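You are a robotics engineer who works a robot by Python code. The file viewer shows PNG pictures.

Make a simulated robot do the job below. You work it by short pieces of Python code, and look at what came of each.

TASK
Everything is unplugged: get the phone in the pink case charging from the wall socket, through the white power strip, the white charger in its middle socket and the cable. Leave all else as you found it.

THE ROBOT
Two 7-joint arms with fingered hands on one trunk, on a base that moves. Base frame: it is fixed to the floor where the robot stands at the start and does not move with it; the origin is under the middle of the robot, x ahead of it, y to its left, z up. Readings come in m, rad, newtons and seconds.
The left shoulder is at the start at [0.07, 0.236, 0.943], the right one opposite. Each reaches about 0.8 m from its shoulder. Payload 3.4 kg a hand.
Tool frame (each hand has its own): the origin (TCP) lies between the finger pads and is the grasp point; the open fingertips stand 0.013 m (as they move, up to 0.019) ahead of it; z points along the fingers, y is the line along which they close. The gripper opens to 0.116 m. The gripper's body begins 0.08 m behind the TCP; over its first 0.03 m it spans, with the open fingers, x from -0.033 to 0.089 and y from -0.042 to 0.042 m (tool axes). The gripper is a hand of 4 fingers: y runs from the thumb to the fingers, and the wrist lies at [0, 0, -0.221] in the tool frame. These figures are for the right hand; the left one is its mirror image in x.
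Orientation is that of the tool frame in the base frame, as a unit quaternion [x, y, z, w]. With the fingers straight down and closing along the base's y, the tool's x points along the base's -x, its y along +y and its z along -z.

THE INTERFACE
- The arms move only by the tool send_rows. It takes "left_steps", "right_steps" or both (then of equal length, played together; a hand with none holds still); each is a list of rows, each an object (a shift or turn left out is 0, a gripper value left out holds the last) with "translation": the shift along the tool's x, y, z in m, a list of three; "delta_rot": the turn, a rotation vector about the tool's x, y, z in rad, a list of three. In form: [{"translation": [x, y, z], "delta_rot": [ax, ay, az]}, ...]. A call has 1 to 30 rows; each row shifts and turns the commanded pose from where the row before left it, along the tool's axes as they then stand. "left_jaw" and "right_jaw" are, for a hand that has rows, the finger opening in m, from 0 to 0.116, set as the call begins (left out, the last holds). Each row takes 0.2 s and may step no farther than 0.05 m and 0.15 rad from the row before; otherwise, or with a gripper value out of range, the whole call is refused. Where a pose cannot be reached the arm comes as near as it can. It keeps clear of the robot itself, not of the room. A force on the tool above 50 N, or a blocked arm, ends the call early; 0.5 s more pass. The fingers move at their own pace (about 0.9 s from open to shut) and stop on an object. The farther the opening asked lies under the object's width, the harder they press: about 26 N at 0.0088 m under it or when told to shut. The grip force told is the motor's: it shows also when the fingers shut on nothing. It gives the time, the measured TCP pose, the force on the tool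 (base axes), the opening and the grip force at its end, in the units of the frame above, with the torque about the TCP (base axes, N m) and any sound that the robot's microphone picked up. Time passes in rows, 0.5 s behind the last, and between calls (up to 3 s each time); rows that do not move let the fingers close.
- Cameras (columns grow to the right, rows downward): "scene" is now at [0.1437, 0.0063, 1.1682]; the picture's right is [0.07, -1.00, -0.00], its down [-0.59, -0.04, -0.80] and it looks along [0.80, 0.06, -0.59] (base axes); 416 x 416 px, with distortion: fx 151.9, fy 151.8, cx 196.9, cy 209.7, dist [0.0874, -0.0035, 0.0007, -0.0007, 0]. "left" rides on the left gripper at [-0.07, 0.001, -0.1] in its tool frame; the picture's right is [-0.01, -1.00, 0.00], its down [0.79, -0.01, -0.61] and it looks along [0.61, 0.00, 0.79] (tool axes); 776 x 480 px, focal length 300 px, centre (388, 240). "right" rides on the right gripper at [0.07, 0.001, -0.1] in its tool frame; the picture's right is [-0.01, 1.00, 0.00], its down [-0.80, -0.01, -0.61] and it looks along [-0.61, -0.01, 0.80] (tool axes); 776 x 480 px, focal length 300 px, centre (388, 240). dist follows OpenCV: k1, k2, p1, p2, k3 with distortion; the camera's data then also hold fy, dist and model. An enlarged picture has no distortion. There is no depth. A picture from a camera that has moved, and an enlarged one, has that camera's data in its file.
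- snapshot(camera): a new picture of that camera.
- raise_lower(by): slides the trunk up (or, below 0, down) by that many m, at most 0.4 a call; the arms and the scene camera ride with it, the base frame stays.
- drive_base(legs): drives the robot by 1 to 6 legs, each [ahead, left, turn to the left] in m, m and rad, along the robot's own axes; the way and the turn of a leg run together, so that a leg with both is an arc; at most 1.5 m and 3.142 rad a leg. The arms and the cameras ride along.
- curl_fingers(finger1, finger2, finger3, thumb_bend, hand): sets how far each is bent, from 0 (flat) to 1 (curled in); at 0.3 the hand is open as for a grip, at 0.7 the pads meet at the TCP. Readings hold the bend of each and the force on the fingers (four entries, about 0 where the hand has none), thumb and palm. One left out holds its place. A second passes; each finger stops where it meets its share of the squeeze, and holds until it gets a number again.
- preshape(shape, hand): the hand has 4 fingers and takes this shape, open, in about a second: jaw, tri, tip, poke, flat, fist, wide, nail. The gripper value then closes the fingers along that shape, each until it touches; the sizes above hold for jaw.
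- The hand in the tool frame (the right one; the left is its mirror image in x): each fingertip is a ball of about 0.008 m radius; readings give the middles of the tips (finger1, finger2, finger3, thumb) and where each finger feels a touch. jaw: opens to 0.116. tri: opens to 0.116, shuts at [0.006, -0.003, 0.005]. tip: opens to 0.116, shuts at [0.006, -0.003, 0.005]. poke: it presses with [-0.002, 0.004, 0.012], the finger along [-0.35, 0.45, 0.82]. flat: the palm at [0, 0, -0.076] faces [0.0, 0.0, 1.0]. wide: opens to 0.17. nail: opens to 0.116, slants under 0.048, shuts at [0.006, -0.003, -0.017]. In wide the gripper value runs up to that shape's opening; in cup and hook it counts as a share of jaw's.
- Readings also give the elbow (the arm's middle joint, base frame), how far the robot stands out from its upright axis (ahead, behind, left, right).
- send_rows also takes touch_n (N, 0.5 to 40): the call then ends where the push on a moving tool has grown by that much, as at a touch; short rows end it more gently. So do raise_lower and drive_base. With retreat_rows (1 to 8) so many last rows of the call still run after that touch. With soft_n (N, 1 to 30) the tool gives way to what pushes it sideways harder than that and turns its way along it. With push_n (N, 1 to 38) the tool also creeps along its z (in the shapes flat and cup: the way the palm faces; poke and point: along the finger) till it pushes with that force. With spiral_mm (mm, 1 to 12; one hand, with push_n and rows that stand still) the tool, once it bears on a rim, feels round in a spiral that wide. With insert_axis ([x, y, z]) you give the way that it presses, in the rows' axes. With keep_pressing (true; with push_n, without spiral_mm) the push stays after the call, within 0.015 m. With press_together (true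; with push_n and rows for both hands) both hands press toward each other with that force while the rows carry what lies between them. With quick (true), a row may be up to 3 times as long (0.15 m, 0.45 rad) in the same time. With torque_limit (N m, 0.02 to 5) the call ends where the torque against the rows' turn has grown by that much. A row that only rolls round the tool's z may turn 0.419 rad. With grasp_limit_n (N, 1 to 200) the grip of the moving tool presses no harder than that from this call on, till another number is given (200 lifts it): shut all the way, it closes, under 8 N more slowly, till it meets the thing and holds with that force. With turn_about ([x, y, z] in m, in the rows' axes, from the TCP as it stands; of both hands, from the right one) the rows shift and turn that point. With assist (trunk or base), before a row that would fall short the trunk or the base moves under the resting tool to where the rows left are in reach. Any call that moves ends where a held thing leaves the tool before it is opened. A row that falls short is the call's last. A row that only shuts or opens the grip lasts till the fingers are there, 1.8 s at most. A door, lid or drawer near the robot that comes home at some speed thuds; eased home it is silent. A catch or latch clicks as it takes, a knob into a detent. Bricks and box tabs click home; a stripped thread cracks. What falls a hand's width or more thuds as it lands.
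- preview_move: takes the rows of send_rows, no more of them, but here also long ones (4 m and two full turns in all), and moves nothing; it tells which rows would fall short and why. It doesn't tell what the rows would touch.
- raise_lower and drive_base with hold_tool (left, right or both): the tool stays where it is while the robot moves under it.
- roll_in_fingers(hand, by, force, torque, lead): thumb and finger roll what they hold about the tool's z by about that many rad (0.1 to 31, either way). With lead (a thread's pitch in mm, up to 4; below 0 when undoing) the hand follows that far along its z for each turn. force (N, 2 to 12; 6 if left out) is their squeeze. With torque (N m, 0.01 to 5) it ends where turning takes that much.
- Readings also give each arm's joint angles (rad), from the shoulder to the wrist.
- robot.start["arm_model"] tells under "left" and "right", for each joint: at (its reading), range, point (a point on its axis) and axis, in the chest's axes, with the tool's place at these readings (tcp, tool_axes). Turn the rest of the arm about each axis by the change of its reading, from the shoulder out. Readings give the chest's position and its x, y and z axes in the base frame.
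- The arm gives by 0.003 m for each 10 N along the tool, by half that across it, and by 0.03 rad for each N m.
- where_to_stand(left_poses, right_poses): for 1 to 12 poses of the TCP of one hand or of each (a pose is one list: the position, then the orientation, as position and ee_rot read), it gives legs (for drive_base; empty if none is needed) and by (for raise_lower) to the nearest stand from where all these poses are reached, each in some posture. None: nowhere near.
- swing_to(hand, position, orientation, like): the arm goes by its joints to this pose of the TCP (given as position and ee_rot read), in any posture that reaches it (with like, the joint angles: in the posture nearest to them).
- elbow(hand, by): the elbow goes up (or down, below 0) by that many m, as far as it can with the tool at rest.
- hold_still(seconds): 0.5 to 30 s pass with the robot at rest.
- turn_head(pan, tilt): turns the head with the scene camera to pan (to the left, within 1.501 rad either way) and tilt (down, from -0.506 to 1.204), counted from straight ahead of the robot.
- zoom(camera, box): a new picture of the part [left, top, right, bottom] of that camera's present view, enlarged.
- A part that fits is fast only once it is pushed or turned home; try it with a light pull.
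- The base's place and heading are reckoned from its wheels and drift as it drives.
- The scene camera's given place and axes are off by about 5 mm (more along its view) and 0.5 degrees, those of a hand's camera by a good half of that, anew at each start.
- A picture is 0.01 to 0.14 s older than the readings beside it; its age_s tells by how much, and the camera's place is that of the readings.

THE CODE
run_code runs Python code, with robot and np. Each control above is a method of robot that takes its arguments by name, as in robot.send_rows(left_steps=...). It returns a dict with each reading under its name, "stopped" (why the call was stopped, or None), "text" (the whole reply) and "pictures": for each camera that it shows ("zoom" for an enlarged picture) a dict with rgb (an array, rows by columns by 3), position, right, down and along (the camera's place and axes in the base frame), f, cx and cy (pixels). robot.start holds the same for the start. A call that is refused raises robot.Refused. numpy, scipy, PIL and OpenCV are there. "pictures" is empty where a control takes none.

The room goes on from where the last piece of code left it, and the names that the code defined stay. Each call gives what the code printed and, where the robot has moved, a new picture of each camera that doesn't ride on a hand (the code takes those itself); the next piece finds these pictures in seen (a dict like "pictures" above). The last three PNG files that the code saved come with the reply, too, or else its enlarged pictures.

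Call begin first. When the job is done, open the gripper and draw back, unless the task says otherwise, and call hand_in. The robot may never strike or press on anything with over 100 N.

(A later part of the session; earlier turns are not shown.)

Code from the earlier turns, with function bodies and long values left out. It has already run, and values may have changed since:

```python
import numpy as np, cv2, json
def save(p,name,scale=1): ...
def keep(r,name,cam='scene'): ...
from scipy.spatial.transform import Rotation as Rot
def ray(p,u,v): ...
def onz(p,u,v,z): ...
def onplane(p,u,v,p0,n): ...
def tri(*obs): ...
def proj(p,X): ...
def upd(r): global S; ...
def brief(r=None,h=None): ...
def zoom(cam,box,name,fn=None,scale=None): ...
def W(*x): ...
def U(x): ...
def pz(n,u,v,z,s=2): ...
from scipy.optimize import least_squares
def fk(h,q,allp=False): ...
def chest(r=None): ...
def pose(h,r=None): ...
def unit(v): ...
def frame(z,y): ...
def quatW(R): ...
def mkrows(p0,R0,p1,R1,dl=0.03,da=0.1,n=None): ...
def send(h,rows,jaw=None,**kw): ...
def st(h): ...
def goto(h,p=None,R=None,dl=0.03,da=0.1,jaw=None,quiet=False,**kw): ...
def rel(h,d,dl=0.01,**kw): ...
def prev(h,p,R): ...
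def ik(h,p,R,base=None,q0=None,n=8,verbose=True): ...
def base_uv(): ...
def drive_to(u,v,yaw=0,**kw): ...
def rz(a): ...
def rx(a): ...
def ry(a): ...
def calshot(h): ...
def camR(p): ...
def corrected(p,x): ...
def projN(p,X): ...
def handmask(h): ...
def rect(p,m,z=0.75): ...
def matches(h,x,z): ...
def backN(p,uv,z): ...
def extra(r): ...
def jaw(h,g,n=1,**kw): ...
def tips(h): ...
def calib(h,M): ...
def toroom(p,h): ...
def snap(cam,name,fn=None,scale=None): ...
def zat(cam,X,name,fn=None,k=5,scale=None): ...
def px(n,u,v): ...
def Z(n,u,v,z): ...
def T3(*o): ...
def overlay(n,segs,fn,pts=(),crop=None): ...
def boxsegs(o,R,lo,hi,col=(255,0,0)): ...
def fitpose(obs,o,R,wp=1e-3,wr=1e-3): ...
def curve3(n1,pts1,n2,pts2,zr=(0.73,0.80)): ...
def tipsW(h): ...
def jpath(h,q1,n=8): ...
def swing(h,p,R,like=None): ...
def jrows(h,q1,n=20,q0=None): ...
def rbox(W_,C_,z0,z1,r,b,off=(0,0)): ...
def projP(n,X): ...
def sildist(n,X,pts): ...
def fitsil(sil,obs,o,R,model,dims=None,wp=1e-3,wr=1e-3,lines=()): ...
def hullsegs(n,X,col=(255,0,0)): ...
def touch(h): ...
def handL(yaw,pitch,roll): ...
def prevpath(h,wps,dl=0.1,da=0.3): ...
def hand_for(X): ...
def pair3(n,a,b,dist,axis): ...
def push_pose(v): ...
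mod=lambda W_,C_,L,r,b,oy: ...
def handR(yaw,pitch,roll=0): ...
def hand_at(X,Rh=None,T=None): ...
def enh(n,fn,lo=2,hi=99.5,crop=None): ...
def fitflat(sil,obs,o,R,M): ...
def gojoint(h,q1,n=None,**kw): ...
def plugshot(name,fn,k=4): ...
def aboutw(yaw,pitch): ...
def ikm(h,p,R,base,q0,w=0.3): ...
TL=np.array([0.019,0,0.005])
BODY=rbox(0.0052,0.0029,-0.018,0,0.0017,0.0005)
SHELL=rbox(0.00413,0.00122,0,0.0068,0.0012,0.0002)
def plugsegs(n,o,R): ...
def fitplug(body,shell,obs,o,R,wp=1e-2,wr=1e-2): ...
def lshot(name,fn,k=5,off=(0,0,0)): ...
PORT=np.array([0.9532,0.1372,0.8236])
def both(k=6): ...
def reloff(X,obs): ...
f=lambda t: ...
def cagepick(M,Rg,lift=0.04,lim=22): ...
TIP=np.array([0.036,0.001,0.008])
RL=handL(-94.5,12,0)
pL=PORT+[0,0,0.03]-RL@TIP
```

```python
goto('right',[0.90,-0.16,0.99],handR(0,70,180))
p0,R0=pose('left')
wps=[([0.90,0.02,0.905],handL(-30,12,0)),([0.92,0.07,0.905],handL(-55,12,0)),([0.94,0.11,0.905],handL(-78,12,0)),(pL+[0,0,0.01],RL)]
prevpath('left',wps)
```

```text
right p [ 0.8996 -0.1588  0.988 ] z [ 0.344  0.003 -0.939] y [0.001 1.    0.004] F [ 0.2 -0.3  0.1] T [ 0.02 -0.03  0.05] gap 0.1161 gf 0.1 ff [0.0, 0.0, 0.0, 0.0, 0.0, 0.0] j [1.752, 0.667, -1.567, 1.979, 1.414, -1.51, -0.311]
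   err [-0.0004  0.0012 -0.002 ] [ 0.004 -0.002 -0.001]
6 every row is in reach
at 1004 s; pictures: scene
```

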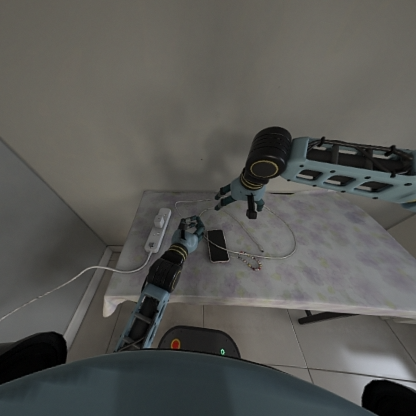

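```python
for i,(p,R) in enumerate(wps):
    r=goto('left',p,R,dl=0.012,da=0.07)
    if r['stopped']: break
lshot('l1','l1.png',k=4); snap('left','l','l.png'); snap('scene','s','s.png')
```

```text
left p [0.9001 0.0197 0.9045] z [ 0.851 -0.482 -0.209] y [0.493 0.87  0.002] F [ 0.2 -0.5 -0.2] T [-0.01 -0.    0.01] gap 0.0017 gf 15.0 ff [0.0, 14.1, 14.2, 0.0, 0.0, 0.1] j [-0.339, 0.314, -0.316, 2.358, 0.154, -0.565, 1.599]
   err [ 0.0001 -0.0003 -0.0005] [0.003 0.    0.008]
left p [0.9174 0.0713 0.9044] z [ 0.56  -0.804 -0.199] y [0.821 0.571 0.004] F [ 0.9 -0.4 -0.8] T [0.01 0.01 0.02] gap 0.0017 gf 14.9 ff [0.1, 13.1, 13.3, 0.0, 0.0, 0.0] j [0.97, 1.342, -1.538, 2.094, 0.833, 0.208, 1.868]
   err [-0.0026  0.0013 -0.0006] [-0.005 -0.009 -0.003]
left p [0.9411 0.1096 0.9061] z [ 0.205 -0.955 -0.213] y [ 0.977  0.211 -0.004] F [-0.7  0.9 -0.6] T [ 0.    0.   -0.03] gap 0.0017 gf 14.8 ff [0.1, 13.4, 13.4, 0.0, 0.0, 0.0] j [1.45, 1.182, -1.969, 1.614, 0.101, 0.831, 2.649]
   err [ 0.0011 -0.0004  0.0011] [0.004 0.005 0.003]
left p [0.9521 0.1381 0.9002] z [-0.08  -0.975 -0.208] y [ 0.997 -0.081 -0.001] F [ 0.  -0.1 -0.8] T [ 0.04 -0.02  0.02] gap 0.0017 gf 15.4 ff [0.1, 13.4, 13.3, 0.0, 0.0, 0.0] j [1.421, 0.942, -1.969, 1.131, 0.037, 1.342, 2.663]
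   err [-0.0001  0.0005 -0.0003] [-0.     0.001 -0.003]
at 1012 s; pictures: scene, l1.png, l.png, s.png
```

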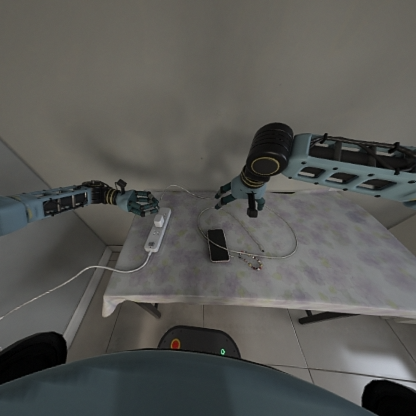

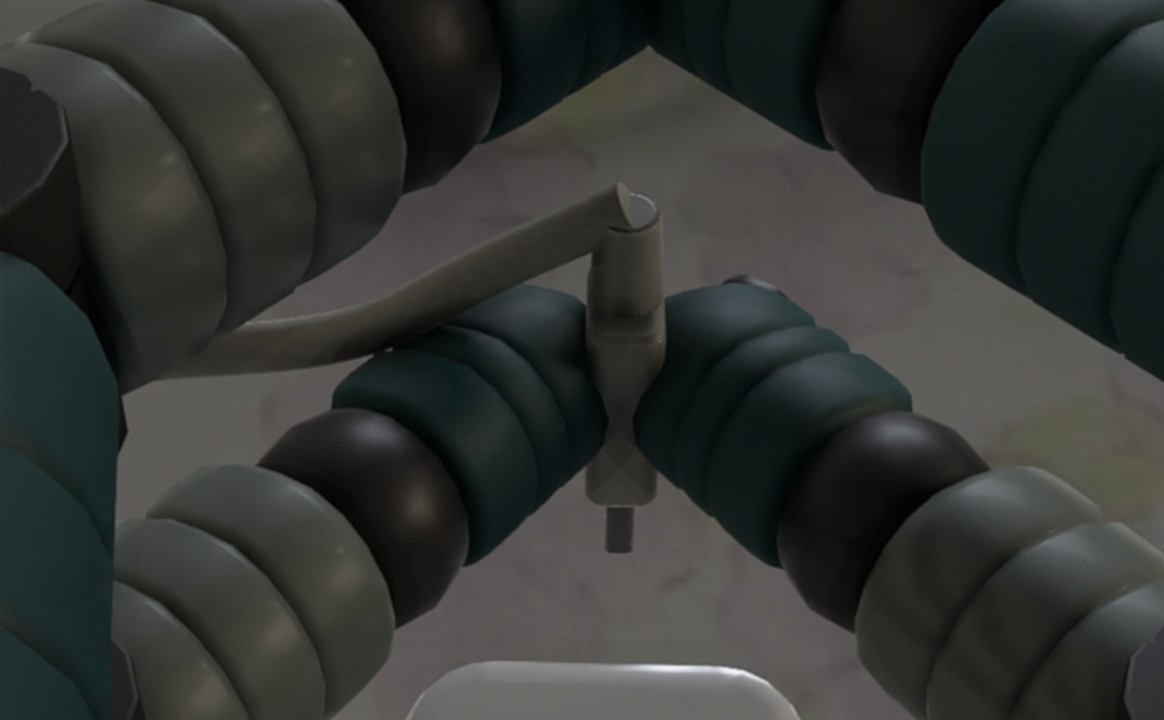

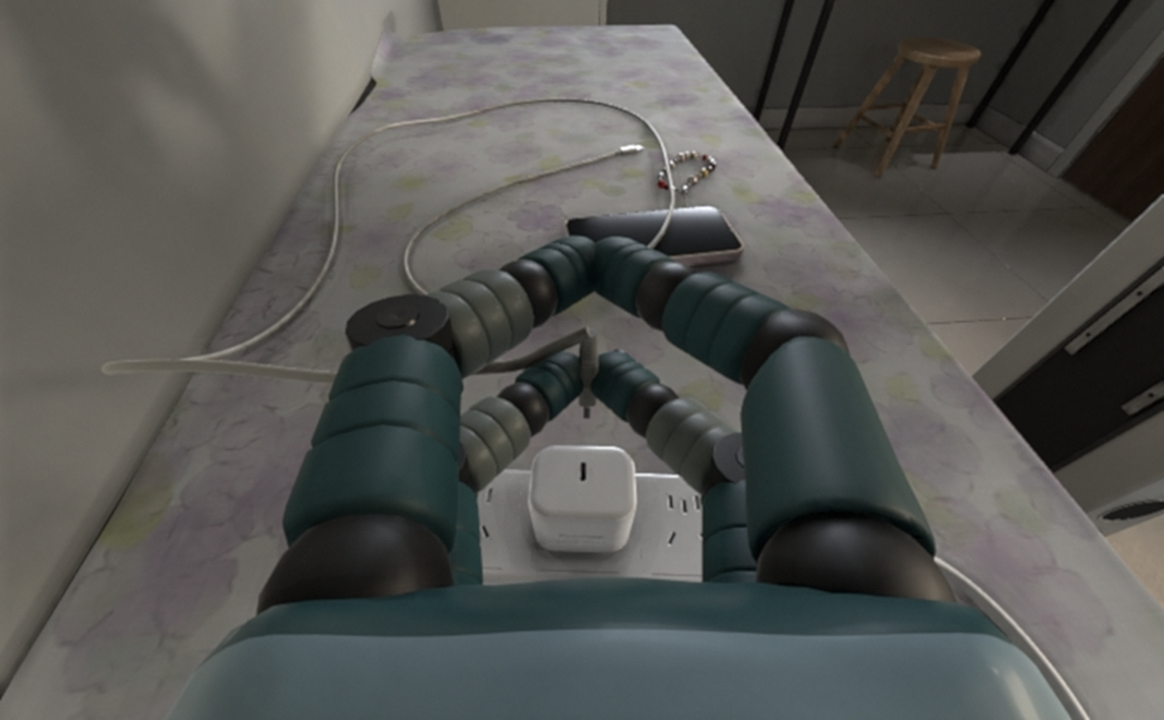

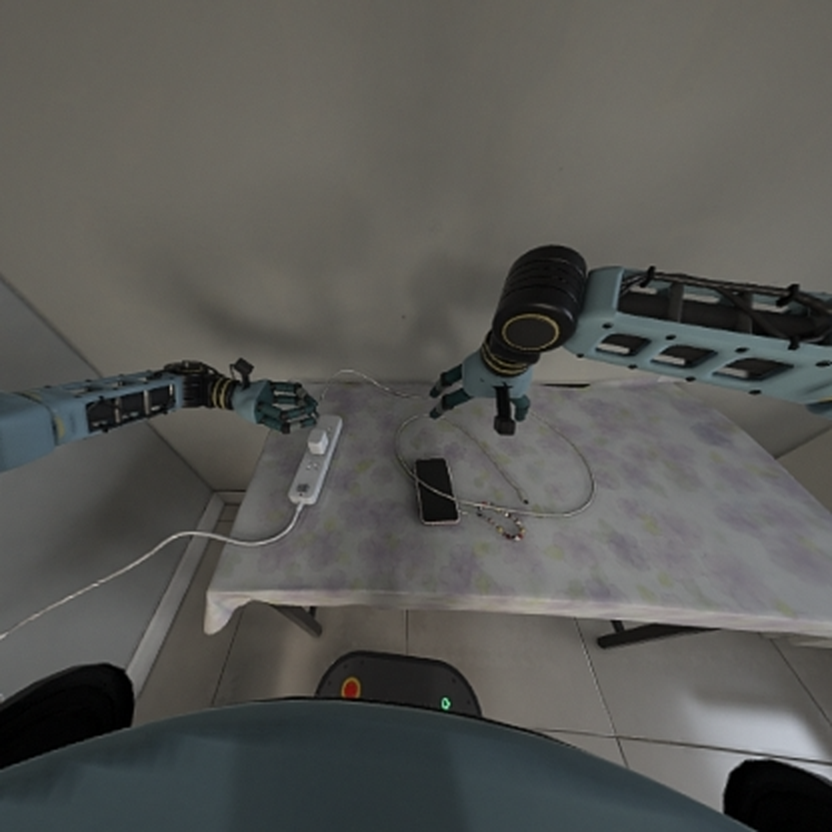

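```python
wr=[([0.86,-0.06,0.93],handR(20,45,180)),([0.85,0.03,0.895],handR(35,22,180))]
prevpath('right',wr)
for p,R in wr:
    r=goto('right',p,R,dl=0.02,da=0.1)
    if r['stopped']: break
snap('right','r','r.png')
p,R=pose('left'); zat('right',p+R@TL+[0,0,-0.015],'r1','r1.png',k=4); lshot('l1','l1.png',k=6); st('left')
```

```text
4 every row is in reach
right p [ 0.8611 -0.0597  0.9301] z [ 0.665  0.241 -0.707] y [-0.344  0.939 -0.003] F [-0.  -0.3 -0.9] T [ 0.02  0.   -0.05] gap 0.1161 gf 0.0 ff [0.1, 0.1, 0.1, 0.0, 0.1, 0.0] j [1.6, 0.565, -1.754, 2.314, 0.679, -1.311, -0.063]
   err [0.0011 0.0003 0.0001] [-0.003 -0.002  0.002]
right p [0.8498 0.0295 0.8935] z [ 0.757  0.533 -0.378] y [-0.575  0.818  0.004] F [ 0.5 -0.7  0.7] T [-0.01 -0.02  0.01] gap 0.1161 gf 0.0 ff [0.1, 0.0, 0.0, 0.1, 0.0, 0.0] j [1.388, 0.396, -1.981, 2.206, -0.126, -1.164, 0.143]
   err [-0.0002 -0.0005 -0.0015] [0.001 0.005 0.001]
left p [0.9521 0.138  0.9   ] z [-0.077 -0.975 -0.206] y [ 0.997 -0.078 -0.002] F [ 0.1  0.  -0.1] T [ 0.03 -0.01  0.04] gap 0.0017 gf 15.2 ff [0.1, 13.4, 13.3, 0.0, 0.1, 0.0] j [1.435, 0.935, -1.998, 1.127, 0.056, 1.342, 2.651]
at 1016 s; pictures: scene, r.png, r1.png, l1.png
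```

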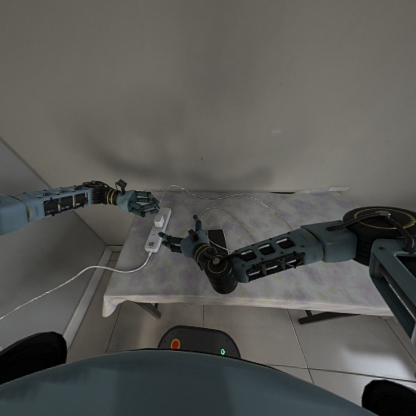

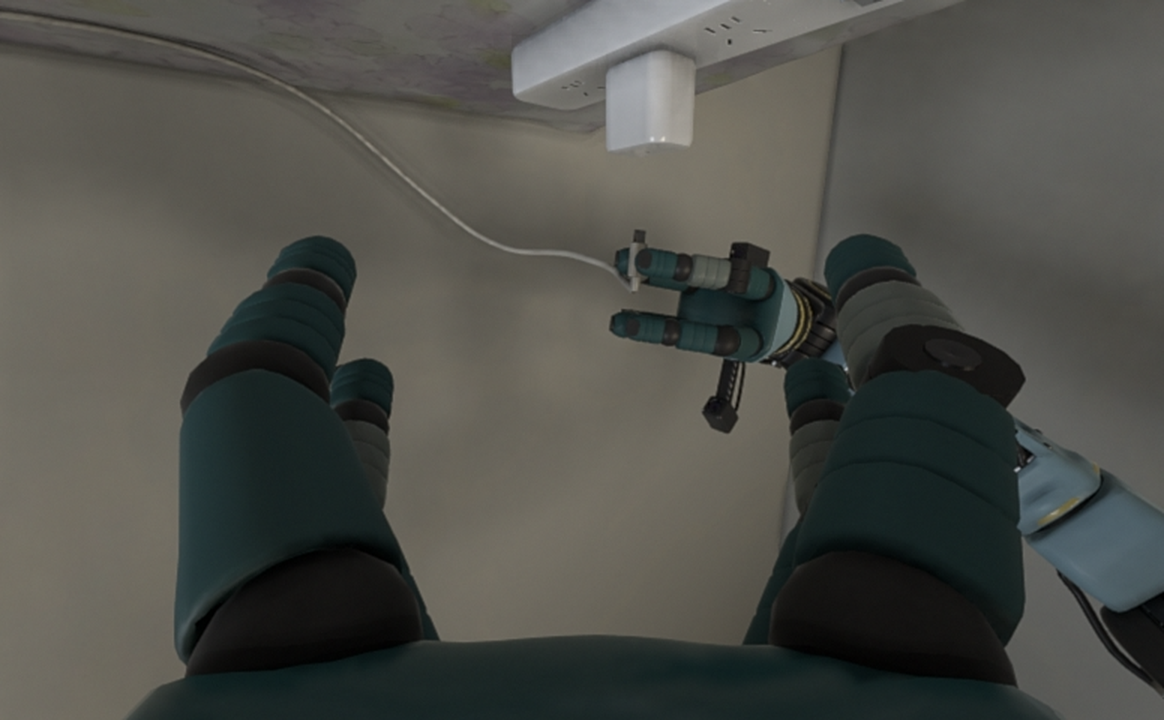

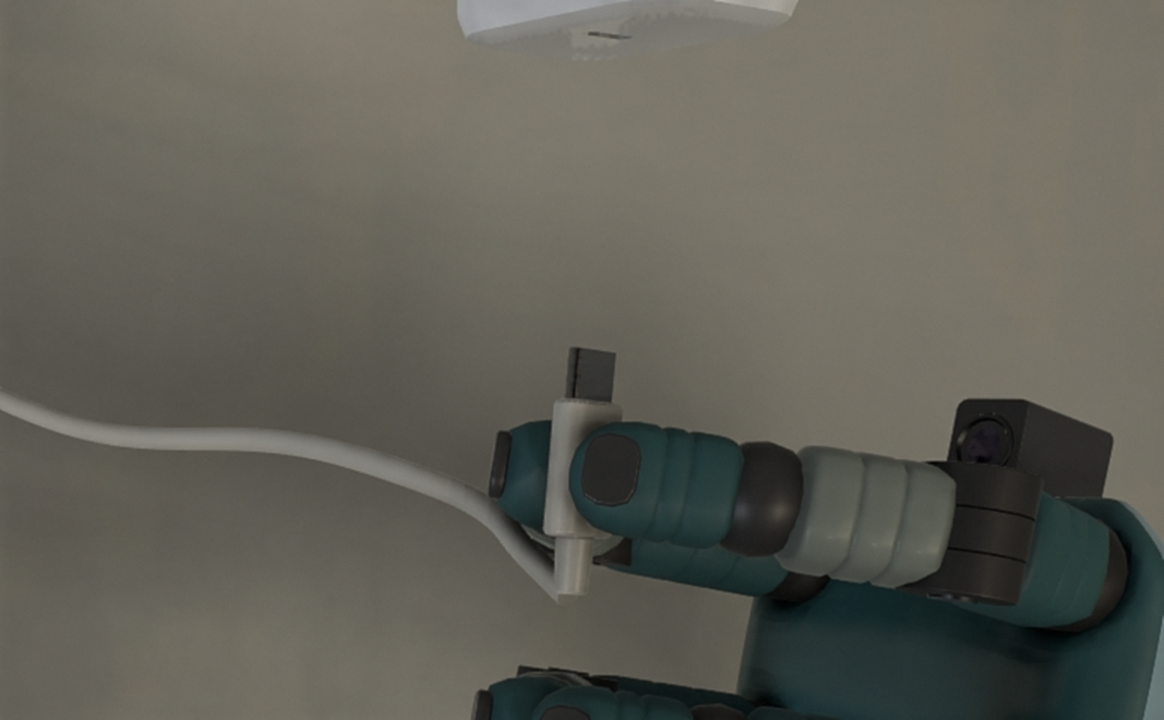

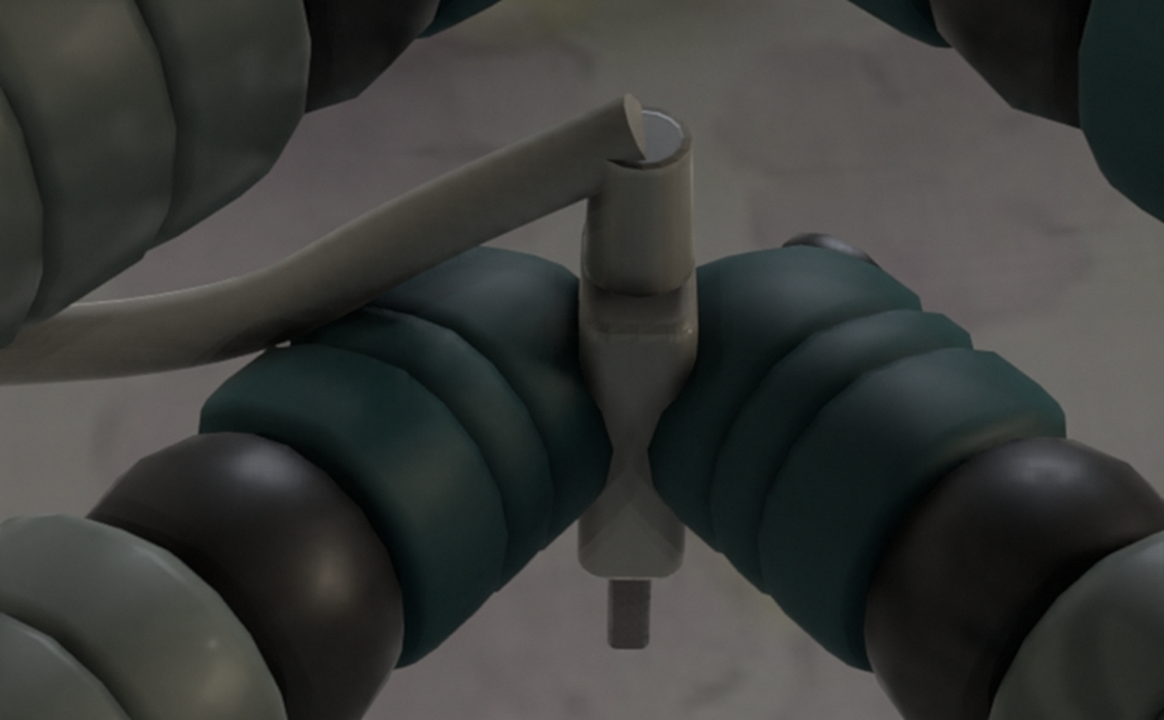

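```python
p,R=pose('left'); zat('right',p+R@TL+[0,0,-0.012],'r1','r1.png',k=8); lshot('l1','l1.png',k=7,off=(0,0,0.003))
enh('r1','r1.png',0.5,99.9); enh('l1','l1.png',0.5,99.9)
```

```text
at 1016 s; pictures: r1.png, l1.png
```

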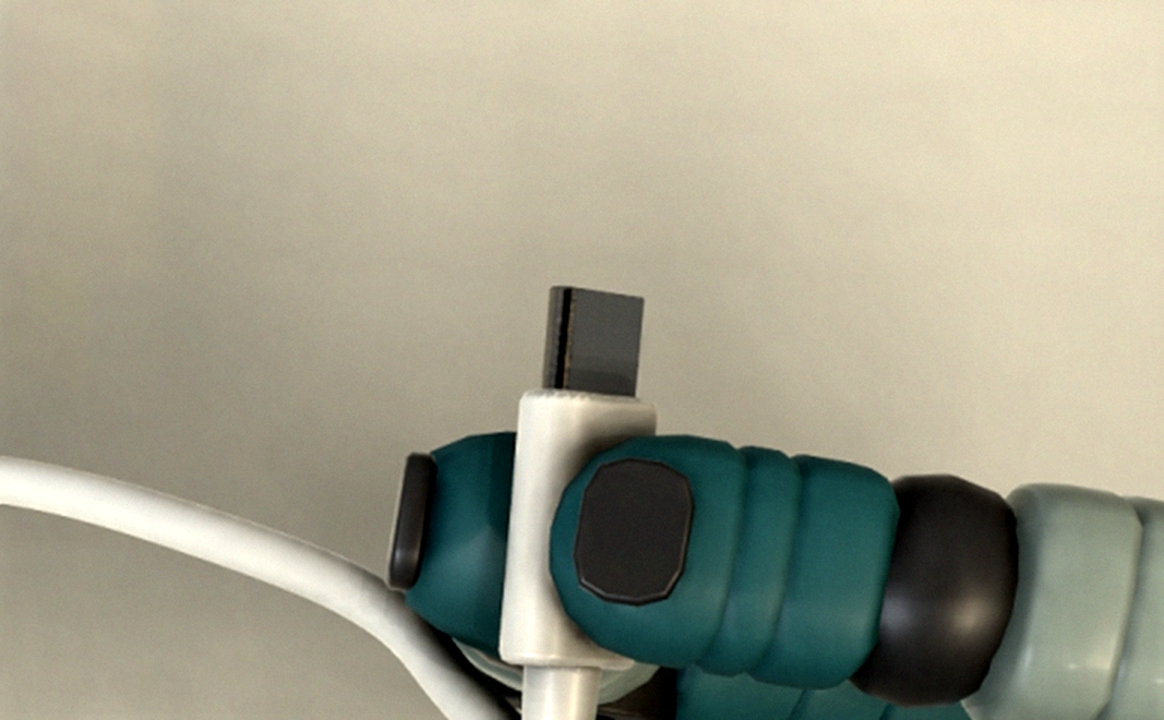

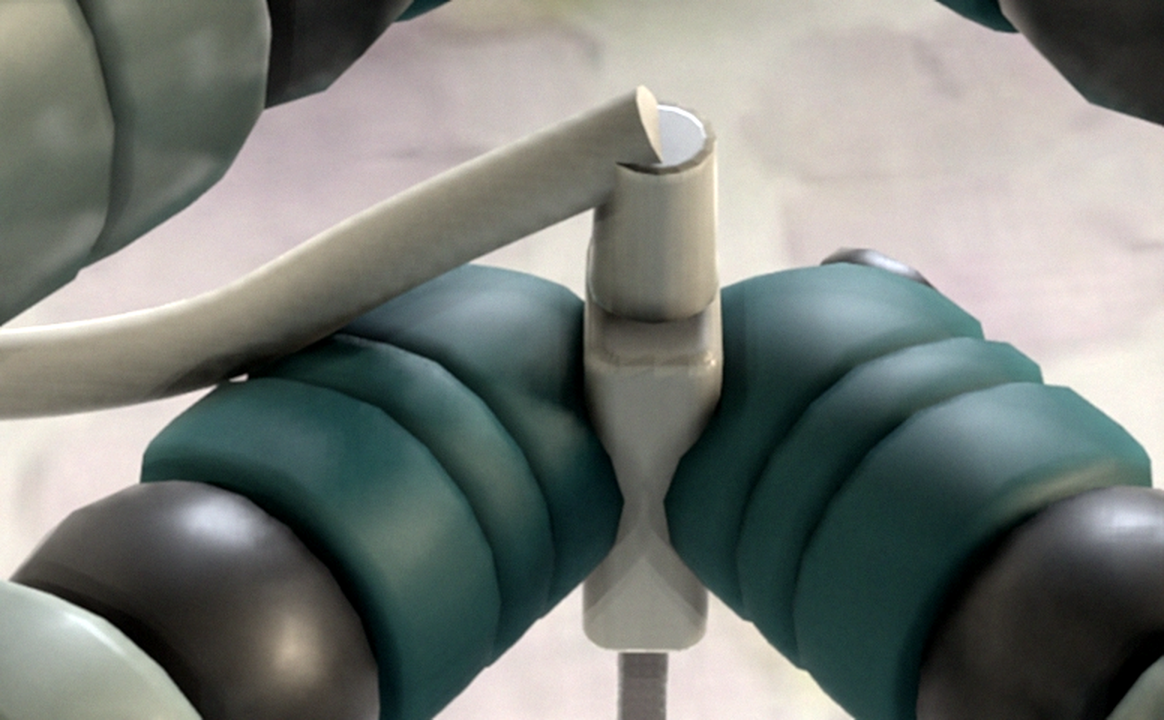

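```python
p,R=pose('left')
R0=frame([0,0,-1],R[:,1]); o0=p+R@TL+[0,0,-0.0105]
o,Rp=fitplug({'r1':[(519,415),(501,645),(535,391),(645,401),(657,425),(515,666),(620,670)],'l1':[(584,320),(583,600),(722,350),(708,610),(645,651)]},
 {'r1':[(550,297),(543,385),(562,286),(638,296),(644,304),(636,392)],'l1':[(618,680),(667,680)]},[('l1',660,137,(0,0,-0.0265))],o0,R0)
print(o,Rp.round(3)); print('tool',R.T@(o-p),'tip tool',R.T@(o+Rp@[0,0,0.0068]-p))
overlay('r1',plugsegs('r1',o,Rp),'r1o.png'); overlay('l1',plugsegs('l1',o,Rp),'l1o.png')
print('azimuth of y',np.degrees(np.arctan2(Rp[1,1],Rp[0,1])),'tilt',np.degrees(Rp[:2,2]))
```

```text
res [  8.5  23.    0.4 -11.2 -19.5  16.3  13.5 -16.9  -2.   -4.1  10.3  30.9
   4.1   9.6   1.9  -8.1 -10.5   1.9  -1.5   8.6  -5.3  -8.9]
sd mm [0.05 0.06 0.05] deg [0.2 0.2 0.8]
[0.9497 0.1371 0.8708] [[-0.024  1.     0.011]
 [ 1.     0.024  0.001]
 [ 0.001  0.011 -1.   ]]
tool [ 0.0284 -0.0022  0.0071] tip tool [ 0.035  -0.0021  0.0085]
azimuth of y 1.3560961191556686 tilt [0.6259 0.0807]
at 1016 s; pictures: r1o.png, l1o.png
```

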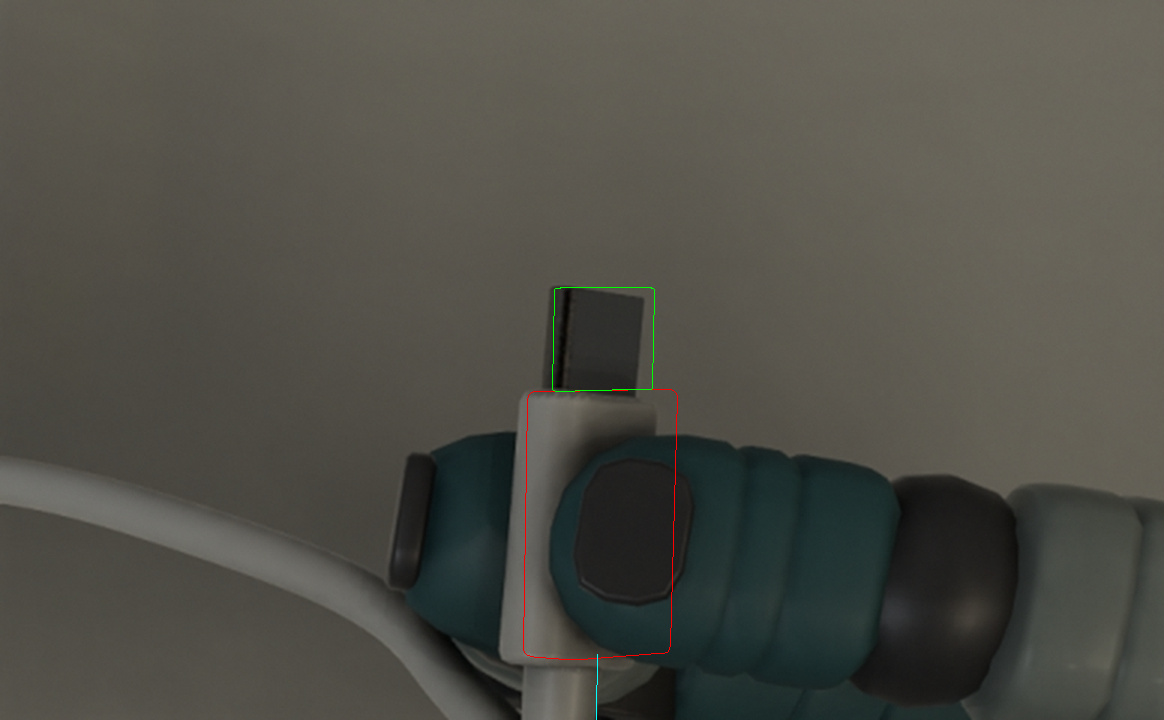

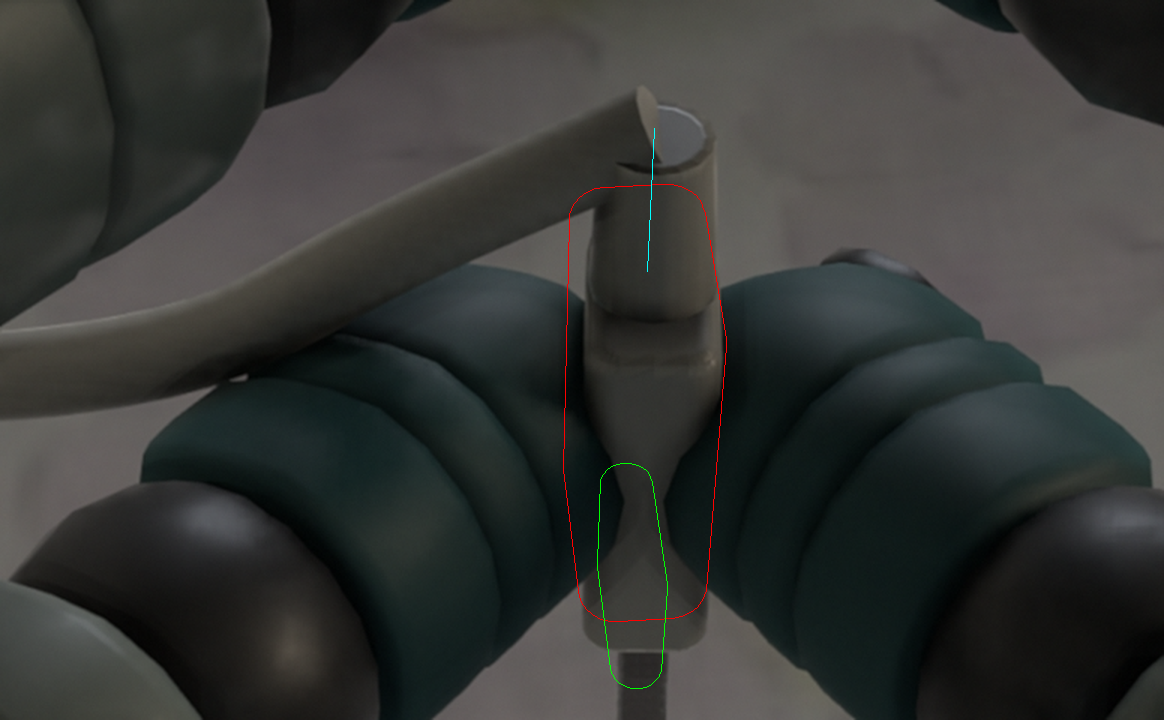

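```python
def fitplug2(body,shell,obs,o,R,wo=0.02,wr=1e-2):
    names=sorted(set(body)|set(shell)|set(x[0] for x in obs))
    def f(x):
        o2=o+x[:3]; R2=R@Rot.from_rotvec(x[3:6]).as_matrix(); out=[]; off={n:x[6+2*i:8+2*i] for i,n in enumerate(names)}
        for n,pts in body.items(): out+=list(sildist(n,o2+BODY@R2.T,np.array(pts)-off[n]))
        for n,pts in shell.items(): out+=list(sildist(n,o2+SHELL@R2.T,np.array(pts)-off[n]))
        for n,u,v,m in obs: out+=list(projP(n,o2+R2@np.array(m))+off[n]-[u,v])
        return np.r_[out,x[:3]*1000*0.3,x[3:6]*57*wr,x[6:]*wo]
    s=least_squares(f,np.zeros(6+2*len(names)),x_scale=[.001]*3+[.02]*3+[10]*(2*len(names)))
    k=6+2*len(names); print('res',s.fun[:-k].round(1),'off',dict(zip(names,s.x[6:].reshape(-1,2).round(0).tolist())))
    cov=np.linalg.inv(s.jac.T@s.jac); sd=2*np.sqrt(np.diag(cov)); print('sd deg',np.degrees(sd[3:6]).round(1))
    return o+s.x[:3],R@Rot.from_rotvec(s.x[3:6]).as_matrix()
o,Rp=fitplug2({'r1':[(519,415),(501,645),(535,391),(645,401),(657,425),(515,666),(620,670)],'l1':[(584,320),(583,600),(722,350),(708,610),(645,651)]},
 {'r1':[(550,297),(543,385),(562,286),(638,296),(644,304),(636,392)],'l1':[(618,680),(667,680)]},[('l1',660,137,(0,0,-0.0265))],o0,R0)
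print(o,Rp.round(3)); print('tool',R.T@(o-p),'tip tool',R.T@(o+Rp@[0,0,0.0068]-p))
print('azimuth of y',np.degrees(np.arctan2(Rp[1,1],Rp[0,1])),'tilt',np.degrees(Rp[:2,2]))
```

```text
res [-3.1 -2.1  1.6 -1.1 -2.7  1.5  1.4  2.  -1.5  0.8  0.2  0.6  1.1  1.4
  2.3  0.1  0.5 -0.3 -1.2 -1.5  0.1  0.5] off {'l1': [-35.0, 103.0], 'r1': [5.0, 14.0]}
sd deg [0.5 0.6 1.2]
[0.9471 0.1331 0.8702] [[ 0.136  0.991 -0.005]
 [ 0.988 -0.135  0.069]
 [ 0.068 -0.015 -0.998]]
tool [ 0.0281 -0.0045  0.0113] tip tool [ 0.0348 -0.0046  0.0123]
azimuth of y -7.782067801484098 tilt [-0.3145  3.9516]
at 1016 s; pictures: none, as the robot has not moved
```

```python
Rt=frame([0,0,-1],[np.cos(np.radians(-4.5)),np.sin(np.radians(-4.5)),0])
RL=Rt@Rp.T@R
TIP=np.array([0.035,0.0,0.0105])
pL=PORT+[0,0,0.009]-RL@TIP; print(pL, RL[:,2])
goto('left',pL,RL,dl=0.005,da=0.02)
both(6)
enh('la','la.png',0.5,99.9); enh('ra','ra.png',0.5,99.9)
```

```text
[0.953  0.1427 0.8687] [-0.0185 -0.9901 -0.1391]
left p [0.9536 0.1422 0.8693] z [-0.023 -0.99  -0.137] y [ 1.    -0.025  0.016] F [0.  0.  0.1] T [ 0.   -0.01 -0.02] gap 0.0017 gf 14.9 ff [0.0, 13.3, 13.4, 0.1, 0.1, 0.1] j [1.3, 0.897, -1.957, 1.037, 0.141, 1.361, 2.538]
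   err [ 0.0006 -0.0006  0.0006] [-0.002 -0.007 -0.005]
at 1018 s; pictures: scene, la.png, ra.png
```

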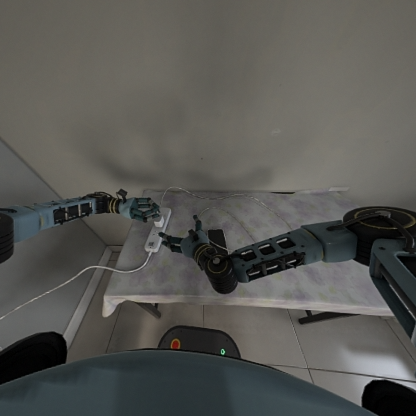

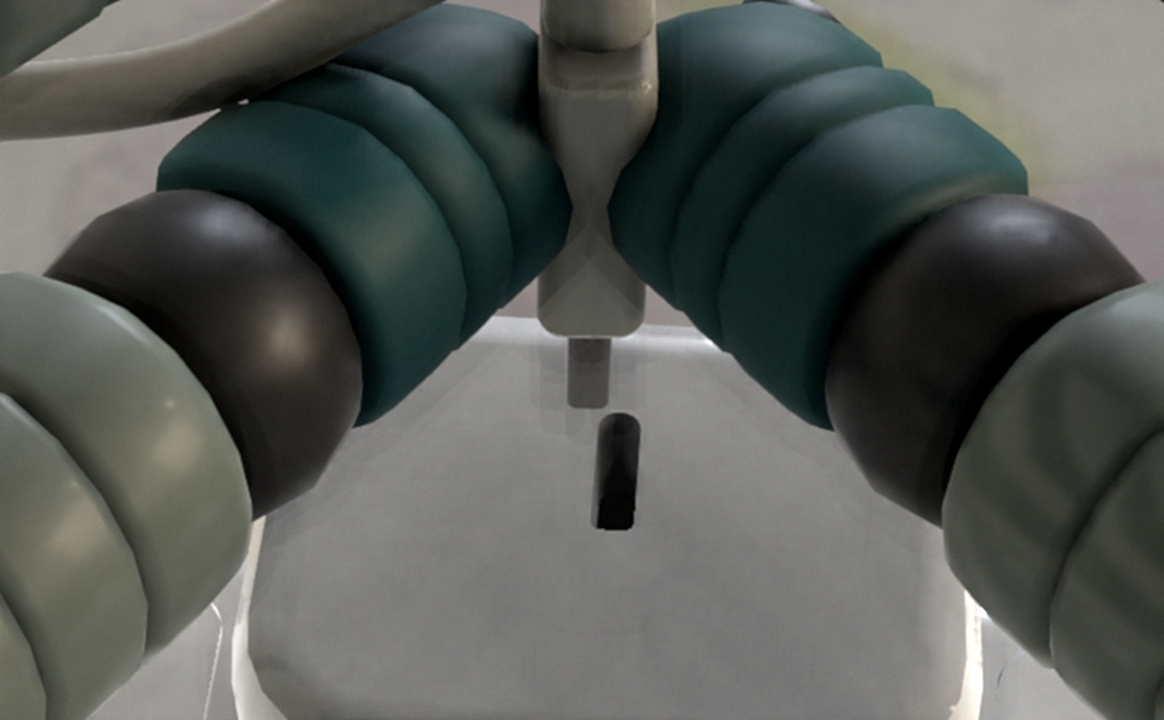

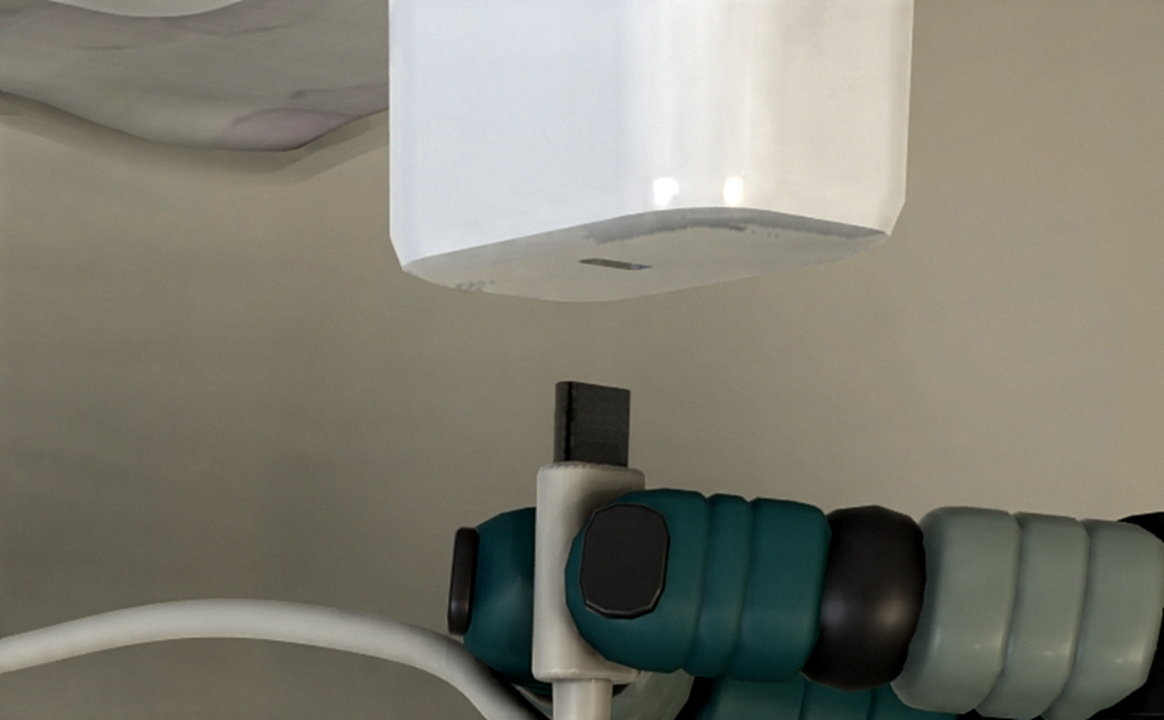

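```python
a=Z('la',500,316,PORT[2]); b=Z('la',700,327,PORT[2]); print('edge az',np.degrees(np.arctan2(*(a-b)[[1,0]])))
a=Z('la',619.5,414,PORT[2]); b=Z('la',613,530,PORT[2]); print('port az',np.degrees(np.arctan2(*(b-a)[[1,0]])),np.linalg.norm(a-b),(a+b)/2)
d=reloff(PORT+[0,0,0.004],[('la',613-588,530-408),('ra',615-593,264-386)])
```

```text
edge az -5.769135296650426
port az 84.94961304864846 0.008064893538544221 [0.9515 0.1421 0.8236]
d mm [-1.42  1.04 -9.95] res [-0.1 -0.1  0.2 -0.1]
at 1018 s; pictures: none, as the robot has not moved
```

```python
rel('left',d+[0,0,0.0022],dl=0.003)
both(8); enh('la','la.png',0.5,99.9); enh('ra','ra.png',0.5,99.9)
```

```text
left p [0.9537 0.1426 0.8604] z [-0.021 -0.99  -0.137] y [ 1.    -0.023  0.014] F [-0.9 -0.3 -0.8] T [ 0.    0.   -0.03] gap 0.0017 gf 15.1 ff [0.0, 13.3, 13.3, 0.0, 0.1, 0.0] j [1.276, 0.88, -1.953, 1.004, 0.147, 1.375, 2.524]
at 1019 s; pictures: scene, la.png, ra.png
```

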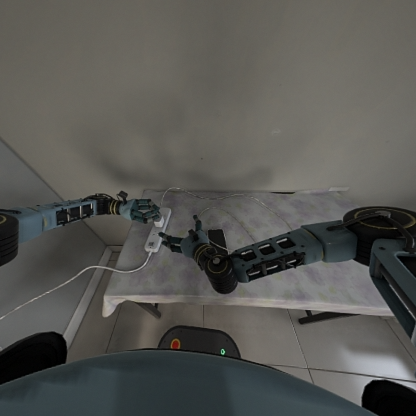

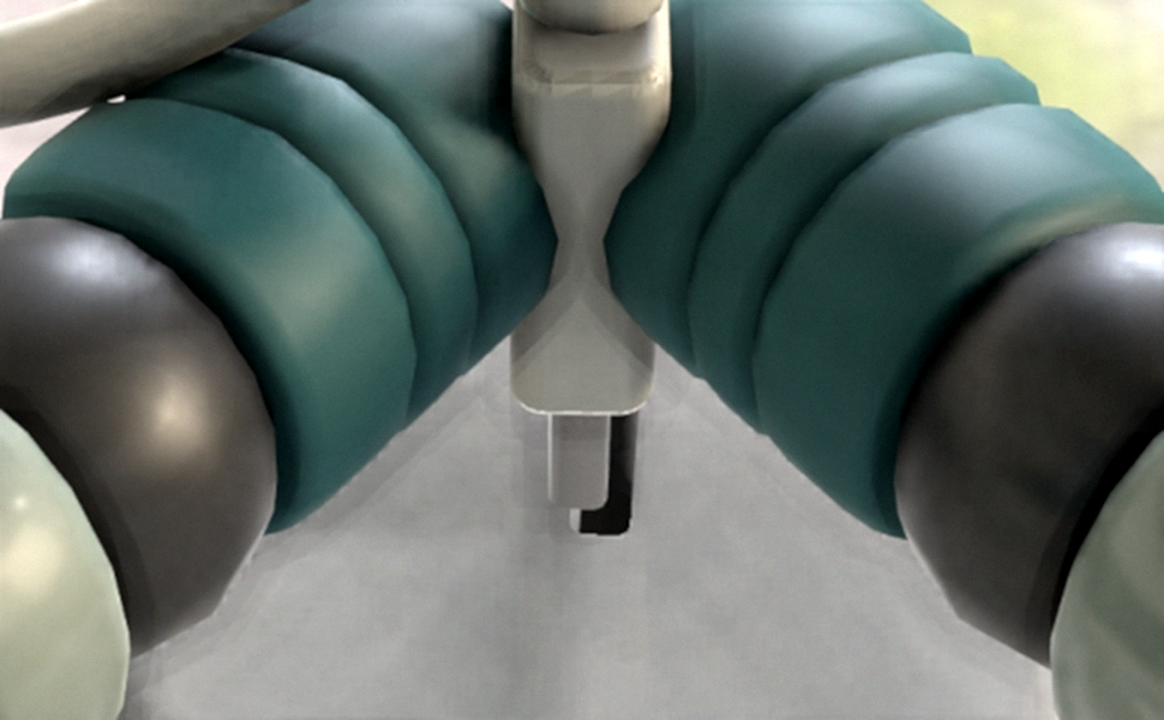

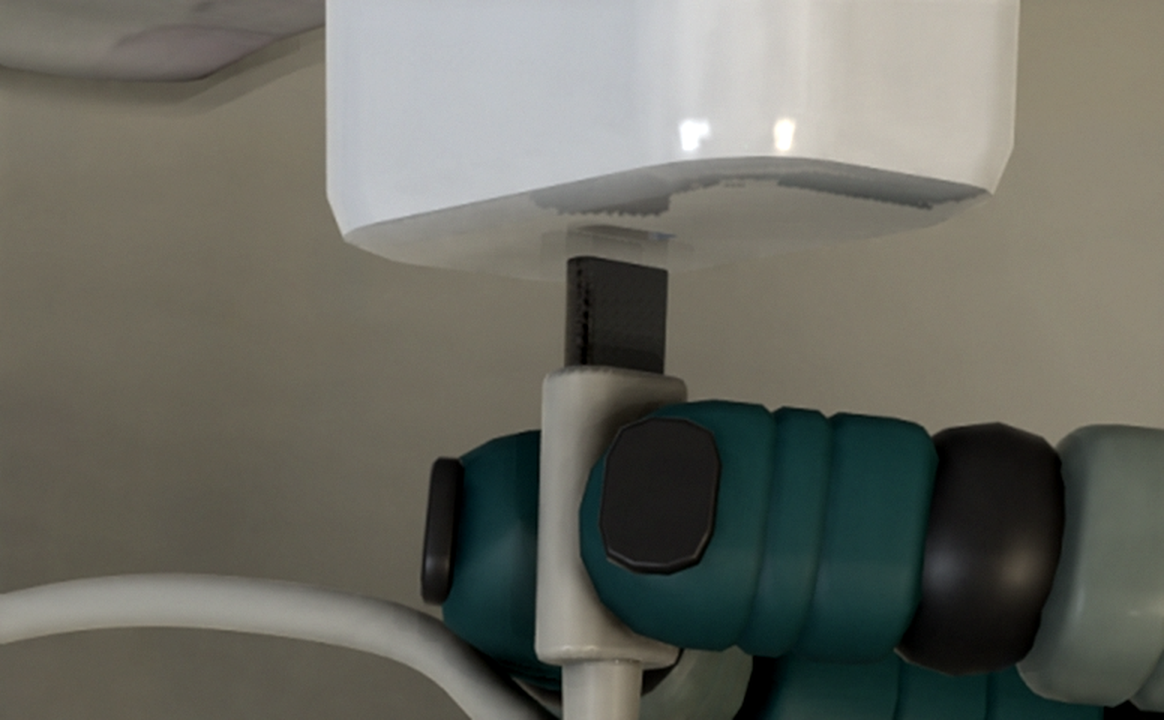

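```python
d=reloff(PORT+[0,0,0.001],[('la',600-577,535-509),('ra',624-618,232-263)])
rel('left',[d[0],d[1],0],dl=0.003); send('left',[{}]*2); st('left')
both(8); enh('la','la.png',0.5,99.9); enh('ra','ra.png',0.5,99.9)
```

```text
d mm [-0.93 -0.13 -1.83] res [-1.2 -1.4  2.6 -1.2]
left p [0.9525 0.1427 0.862 ] z [-0.021 -0.99  -0.137] y [ 1.    -0.023  0.014] F [-0.4 -0.3 -1. ] T [-0.01  0.03  0.03] gap 0.0017 gf 14.6 ff [0.0, 13.3, 13.3, 0.0, 0.1, 0.0] j [1.278, 0.888, -1.953, 1.016, 0.145, 1.372, 2.522]
left p [0.9526 0.1427 0.862 ] z [-0.021 -0.99  -0.137] y [ 1.    -0.023  0.014] F [-0.8 -0.3  0. ] T [-0.01 -0.01 -0.01] gap 0.0017 gf 15.0 ff [0.1, 13.2, 13.3, 0.0, 0.0, 0.0] j [1.278, 0.888, -1.953, 1.016, 0.145, 1.372, 2.522]
at 1020 s; pictures: scene, la.png, ra.png
```

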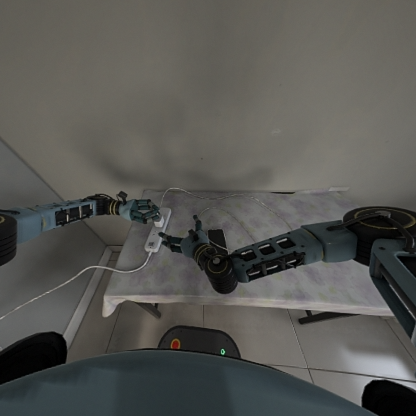

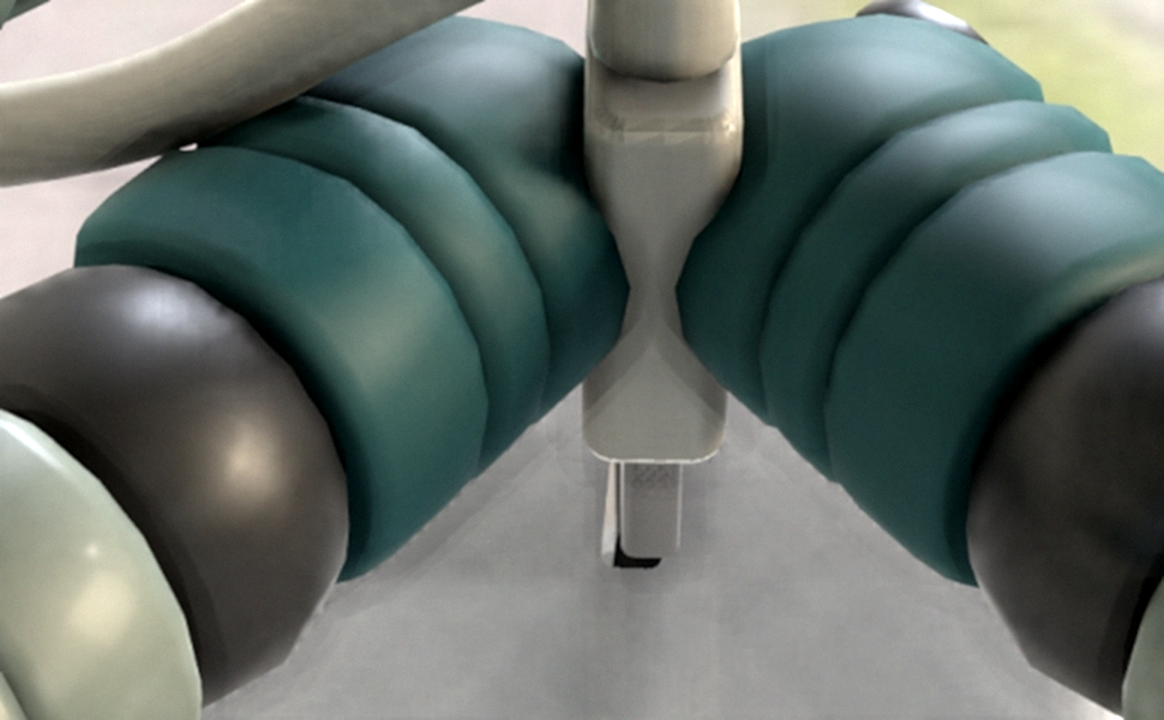

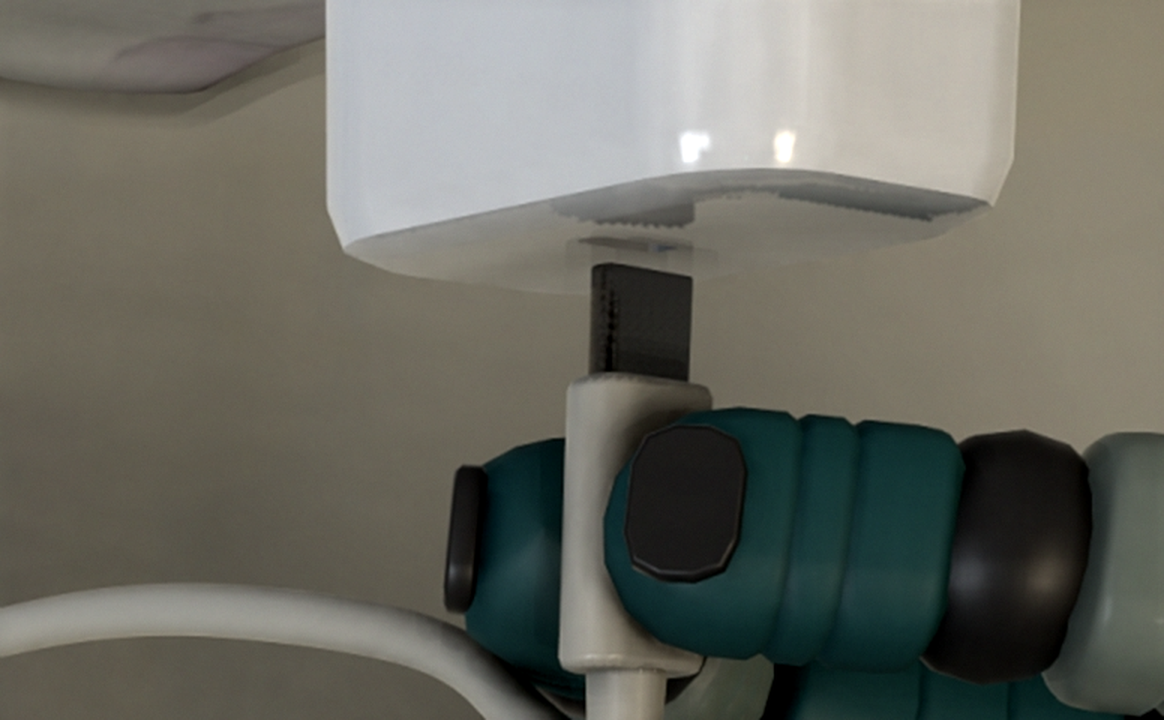

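```python
d=reloff(PORT+[0,0,0.001],[('la',631-650,568-558),('ra',630-642,244-269)])
rel('left',[d[0]*0.9,d[1]*0.9,0],dl=0.003); send('left',[{}]*2); st('left')
both(8); enh('la','la.png',0.5,99.9); enh('ra','ra.png',0.5,99.9)
```

```text
d mm [ 0.75 -0.65 -1.51] res [ 1.1  1.3 -2.3  1.2]
left p [0.9526 0.1429 0.8619] z [-0.021 -0.99  -0.137] y [ 1.    -0.023  0.014] F [ 0.7 -0.7 -0.2] T [ 0.01 -0.04  0.01] gap 0.0017 gf 15.6 ff [0.1, 13.3, 13.3, 0.0, 0.0, 0.0] j [1.279, 0.888, -1.953, 1.019, 0.145, 1.368, 2.525]
left p [0.9527 0.143  0.862 ] z [-0.021 -0.99  -0.137] y [ 1.    -0.023  0.014] F [-0.3  0.4 -0.7] T [ 0.01 -0.01 -0.01] gap 0.0017 gf 15.5 ff [0.0, 13.2, 13.3, 0.0, 0.1, 0.1] j [1.279, 0.888, -1.953, 1.019, 0.145, 1.368, 2.525]
at 1021 s; pictures: scene, la.png, ra.png
```

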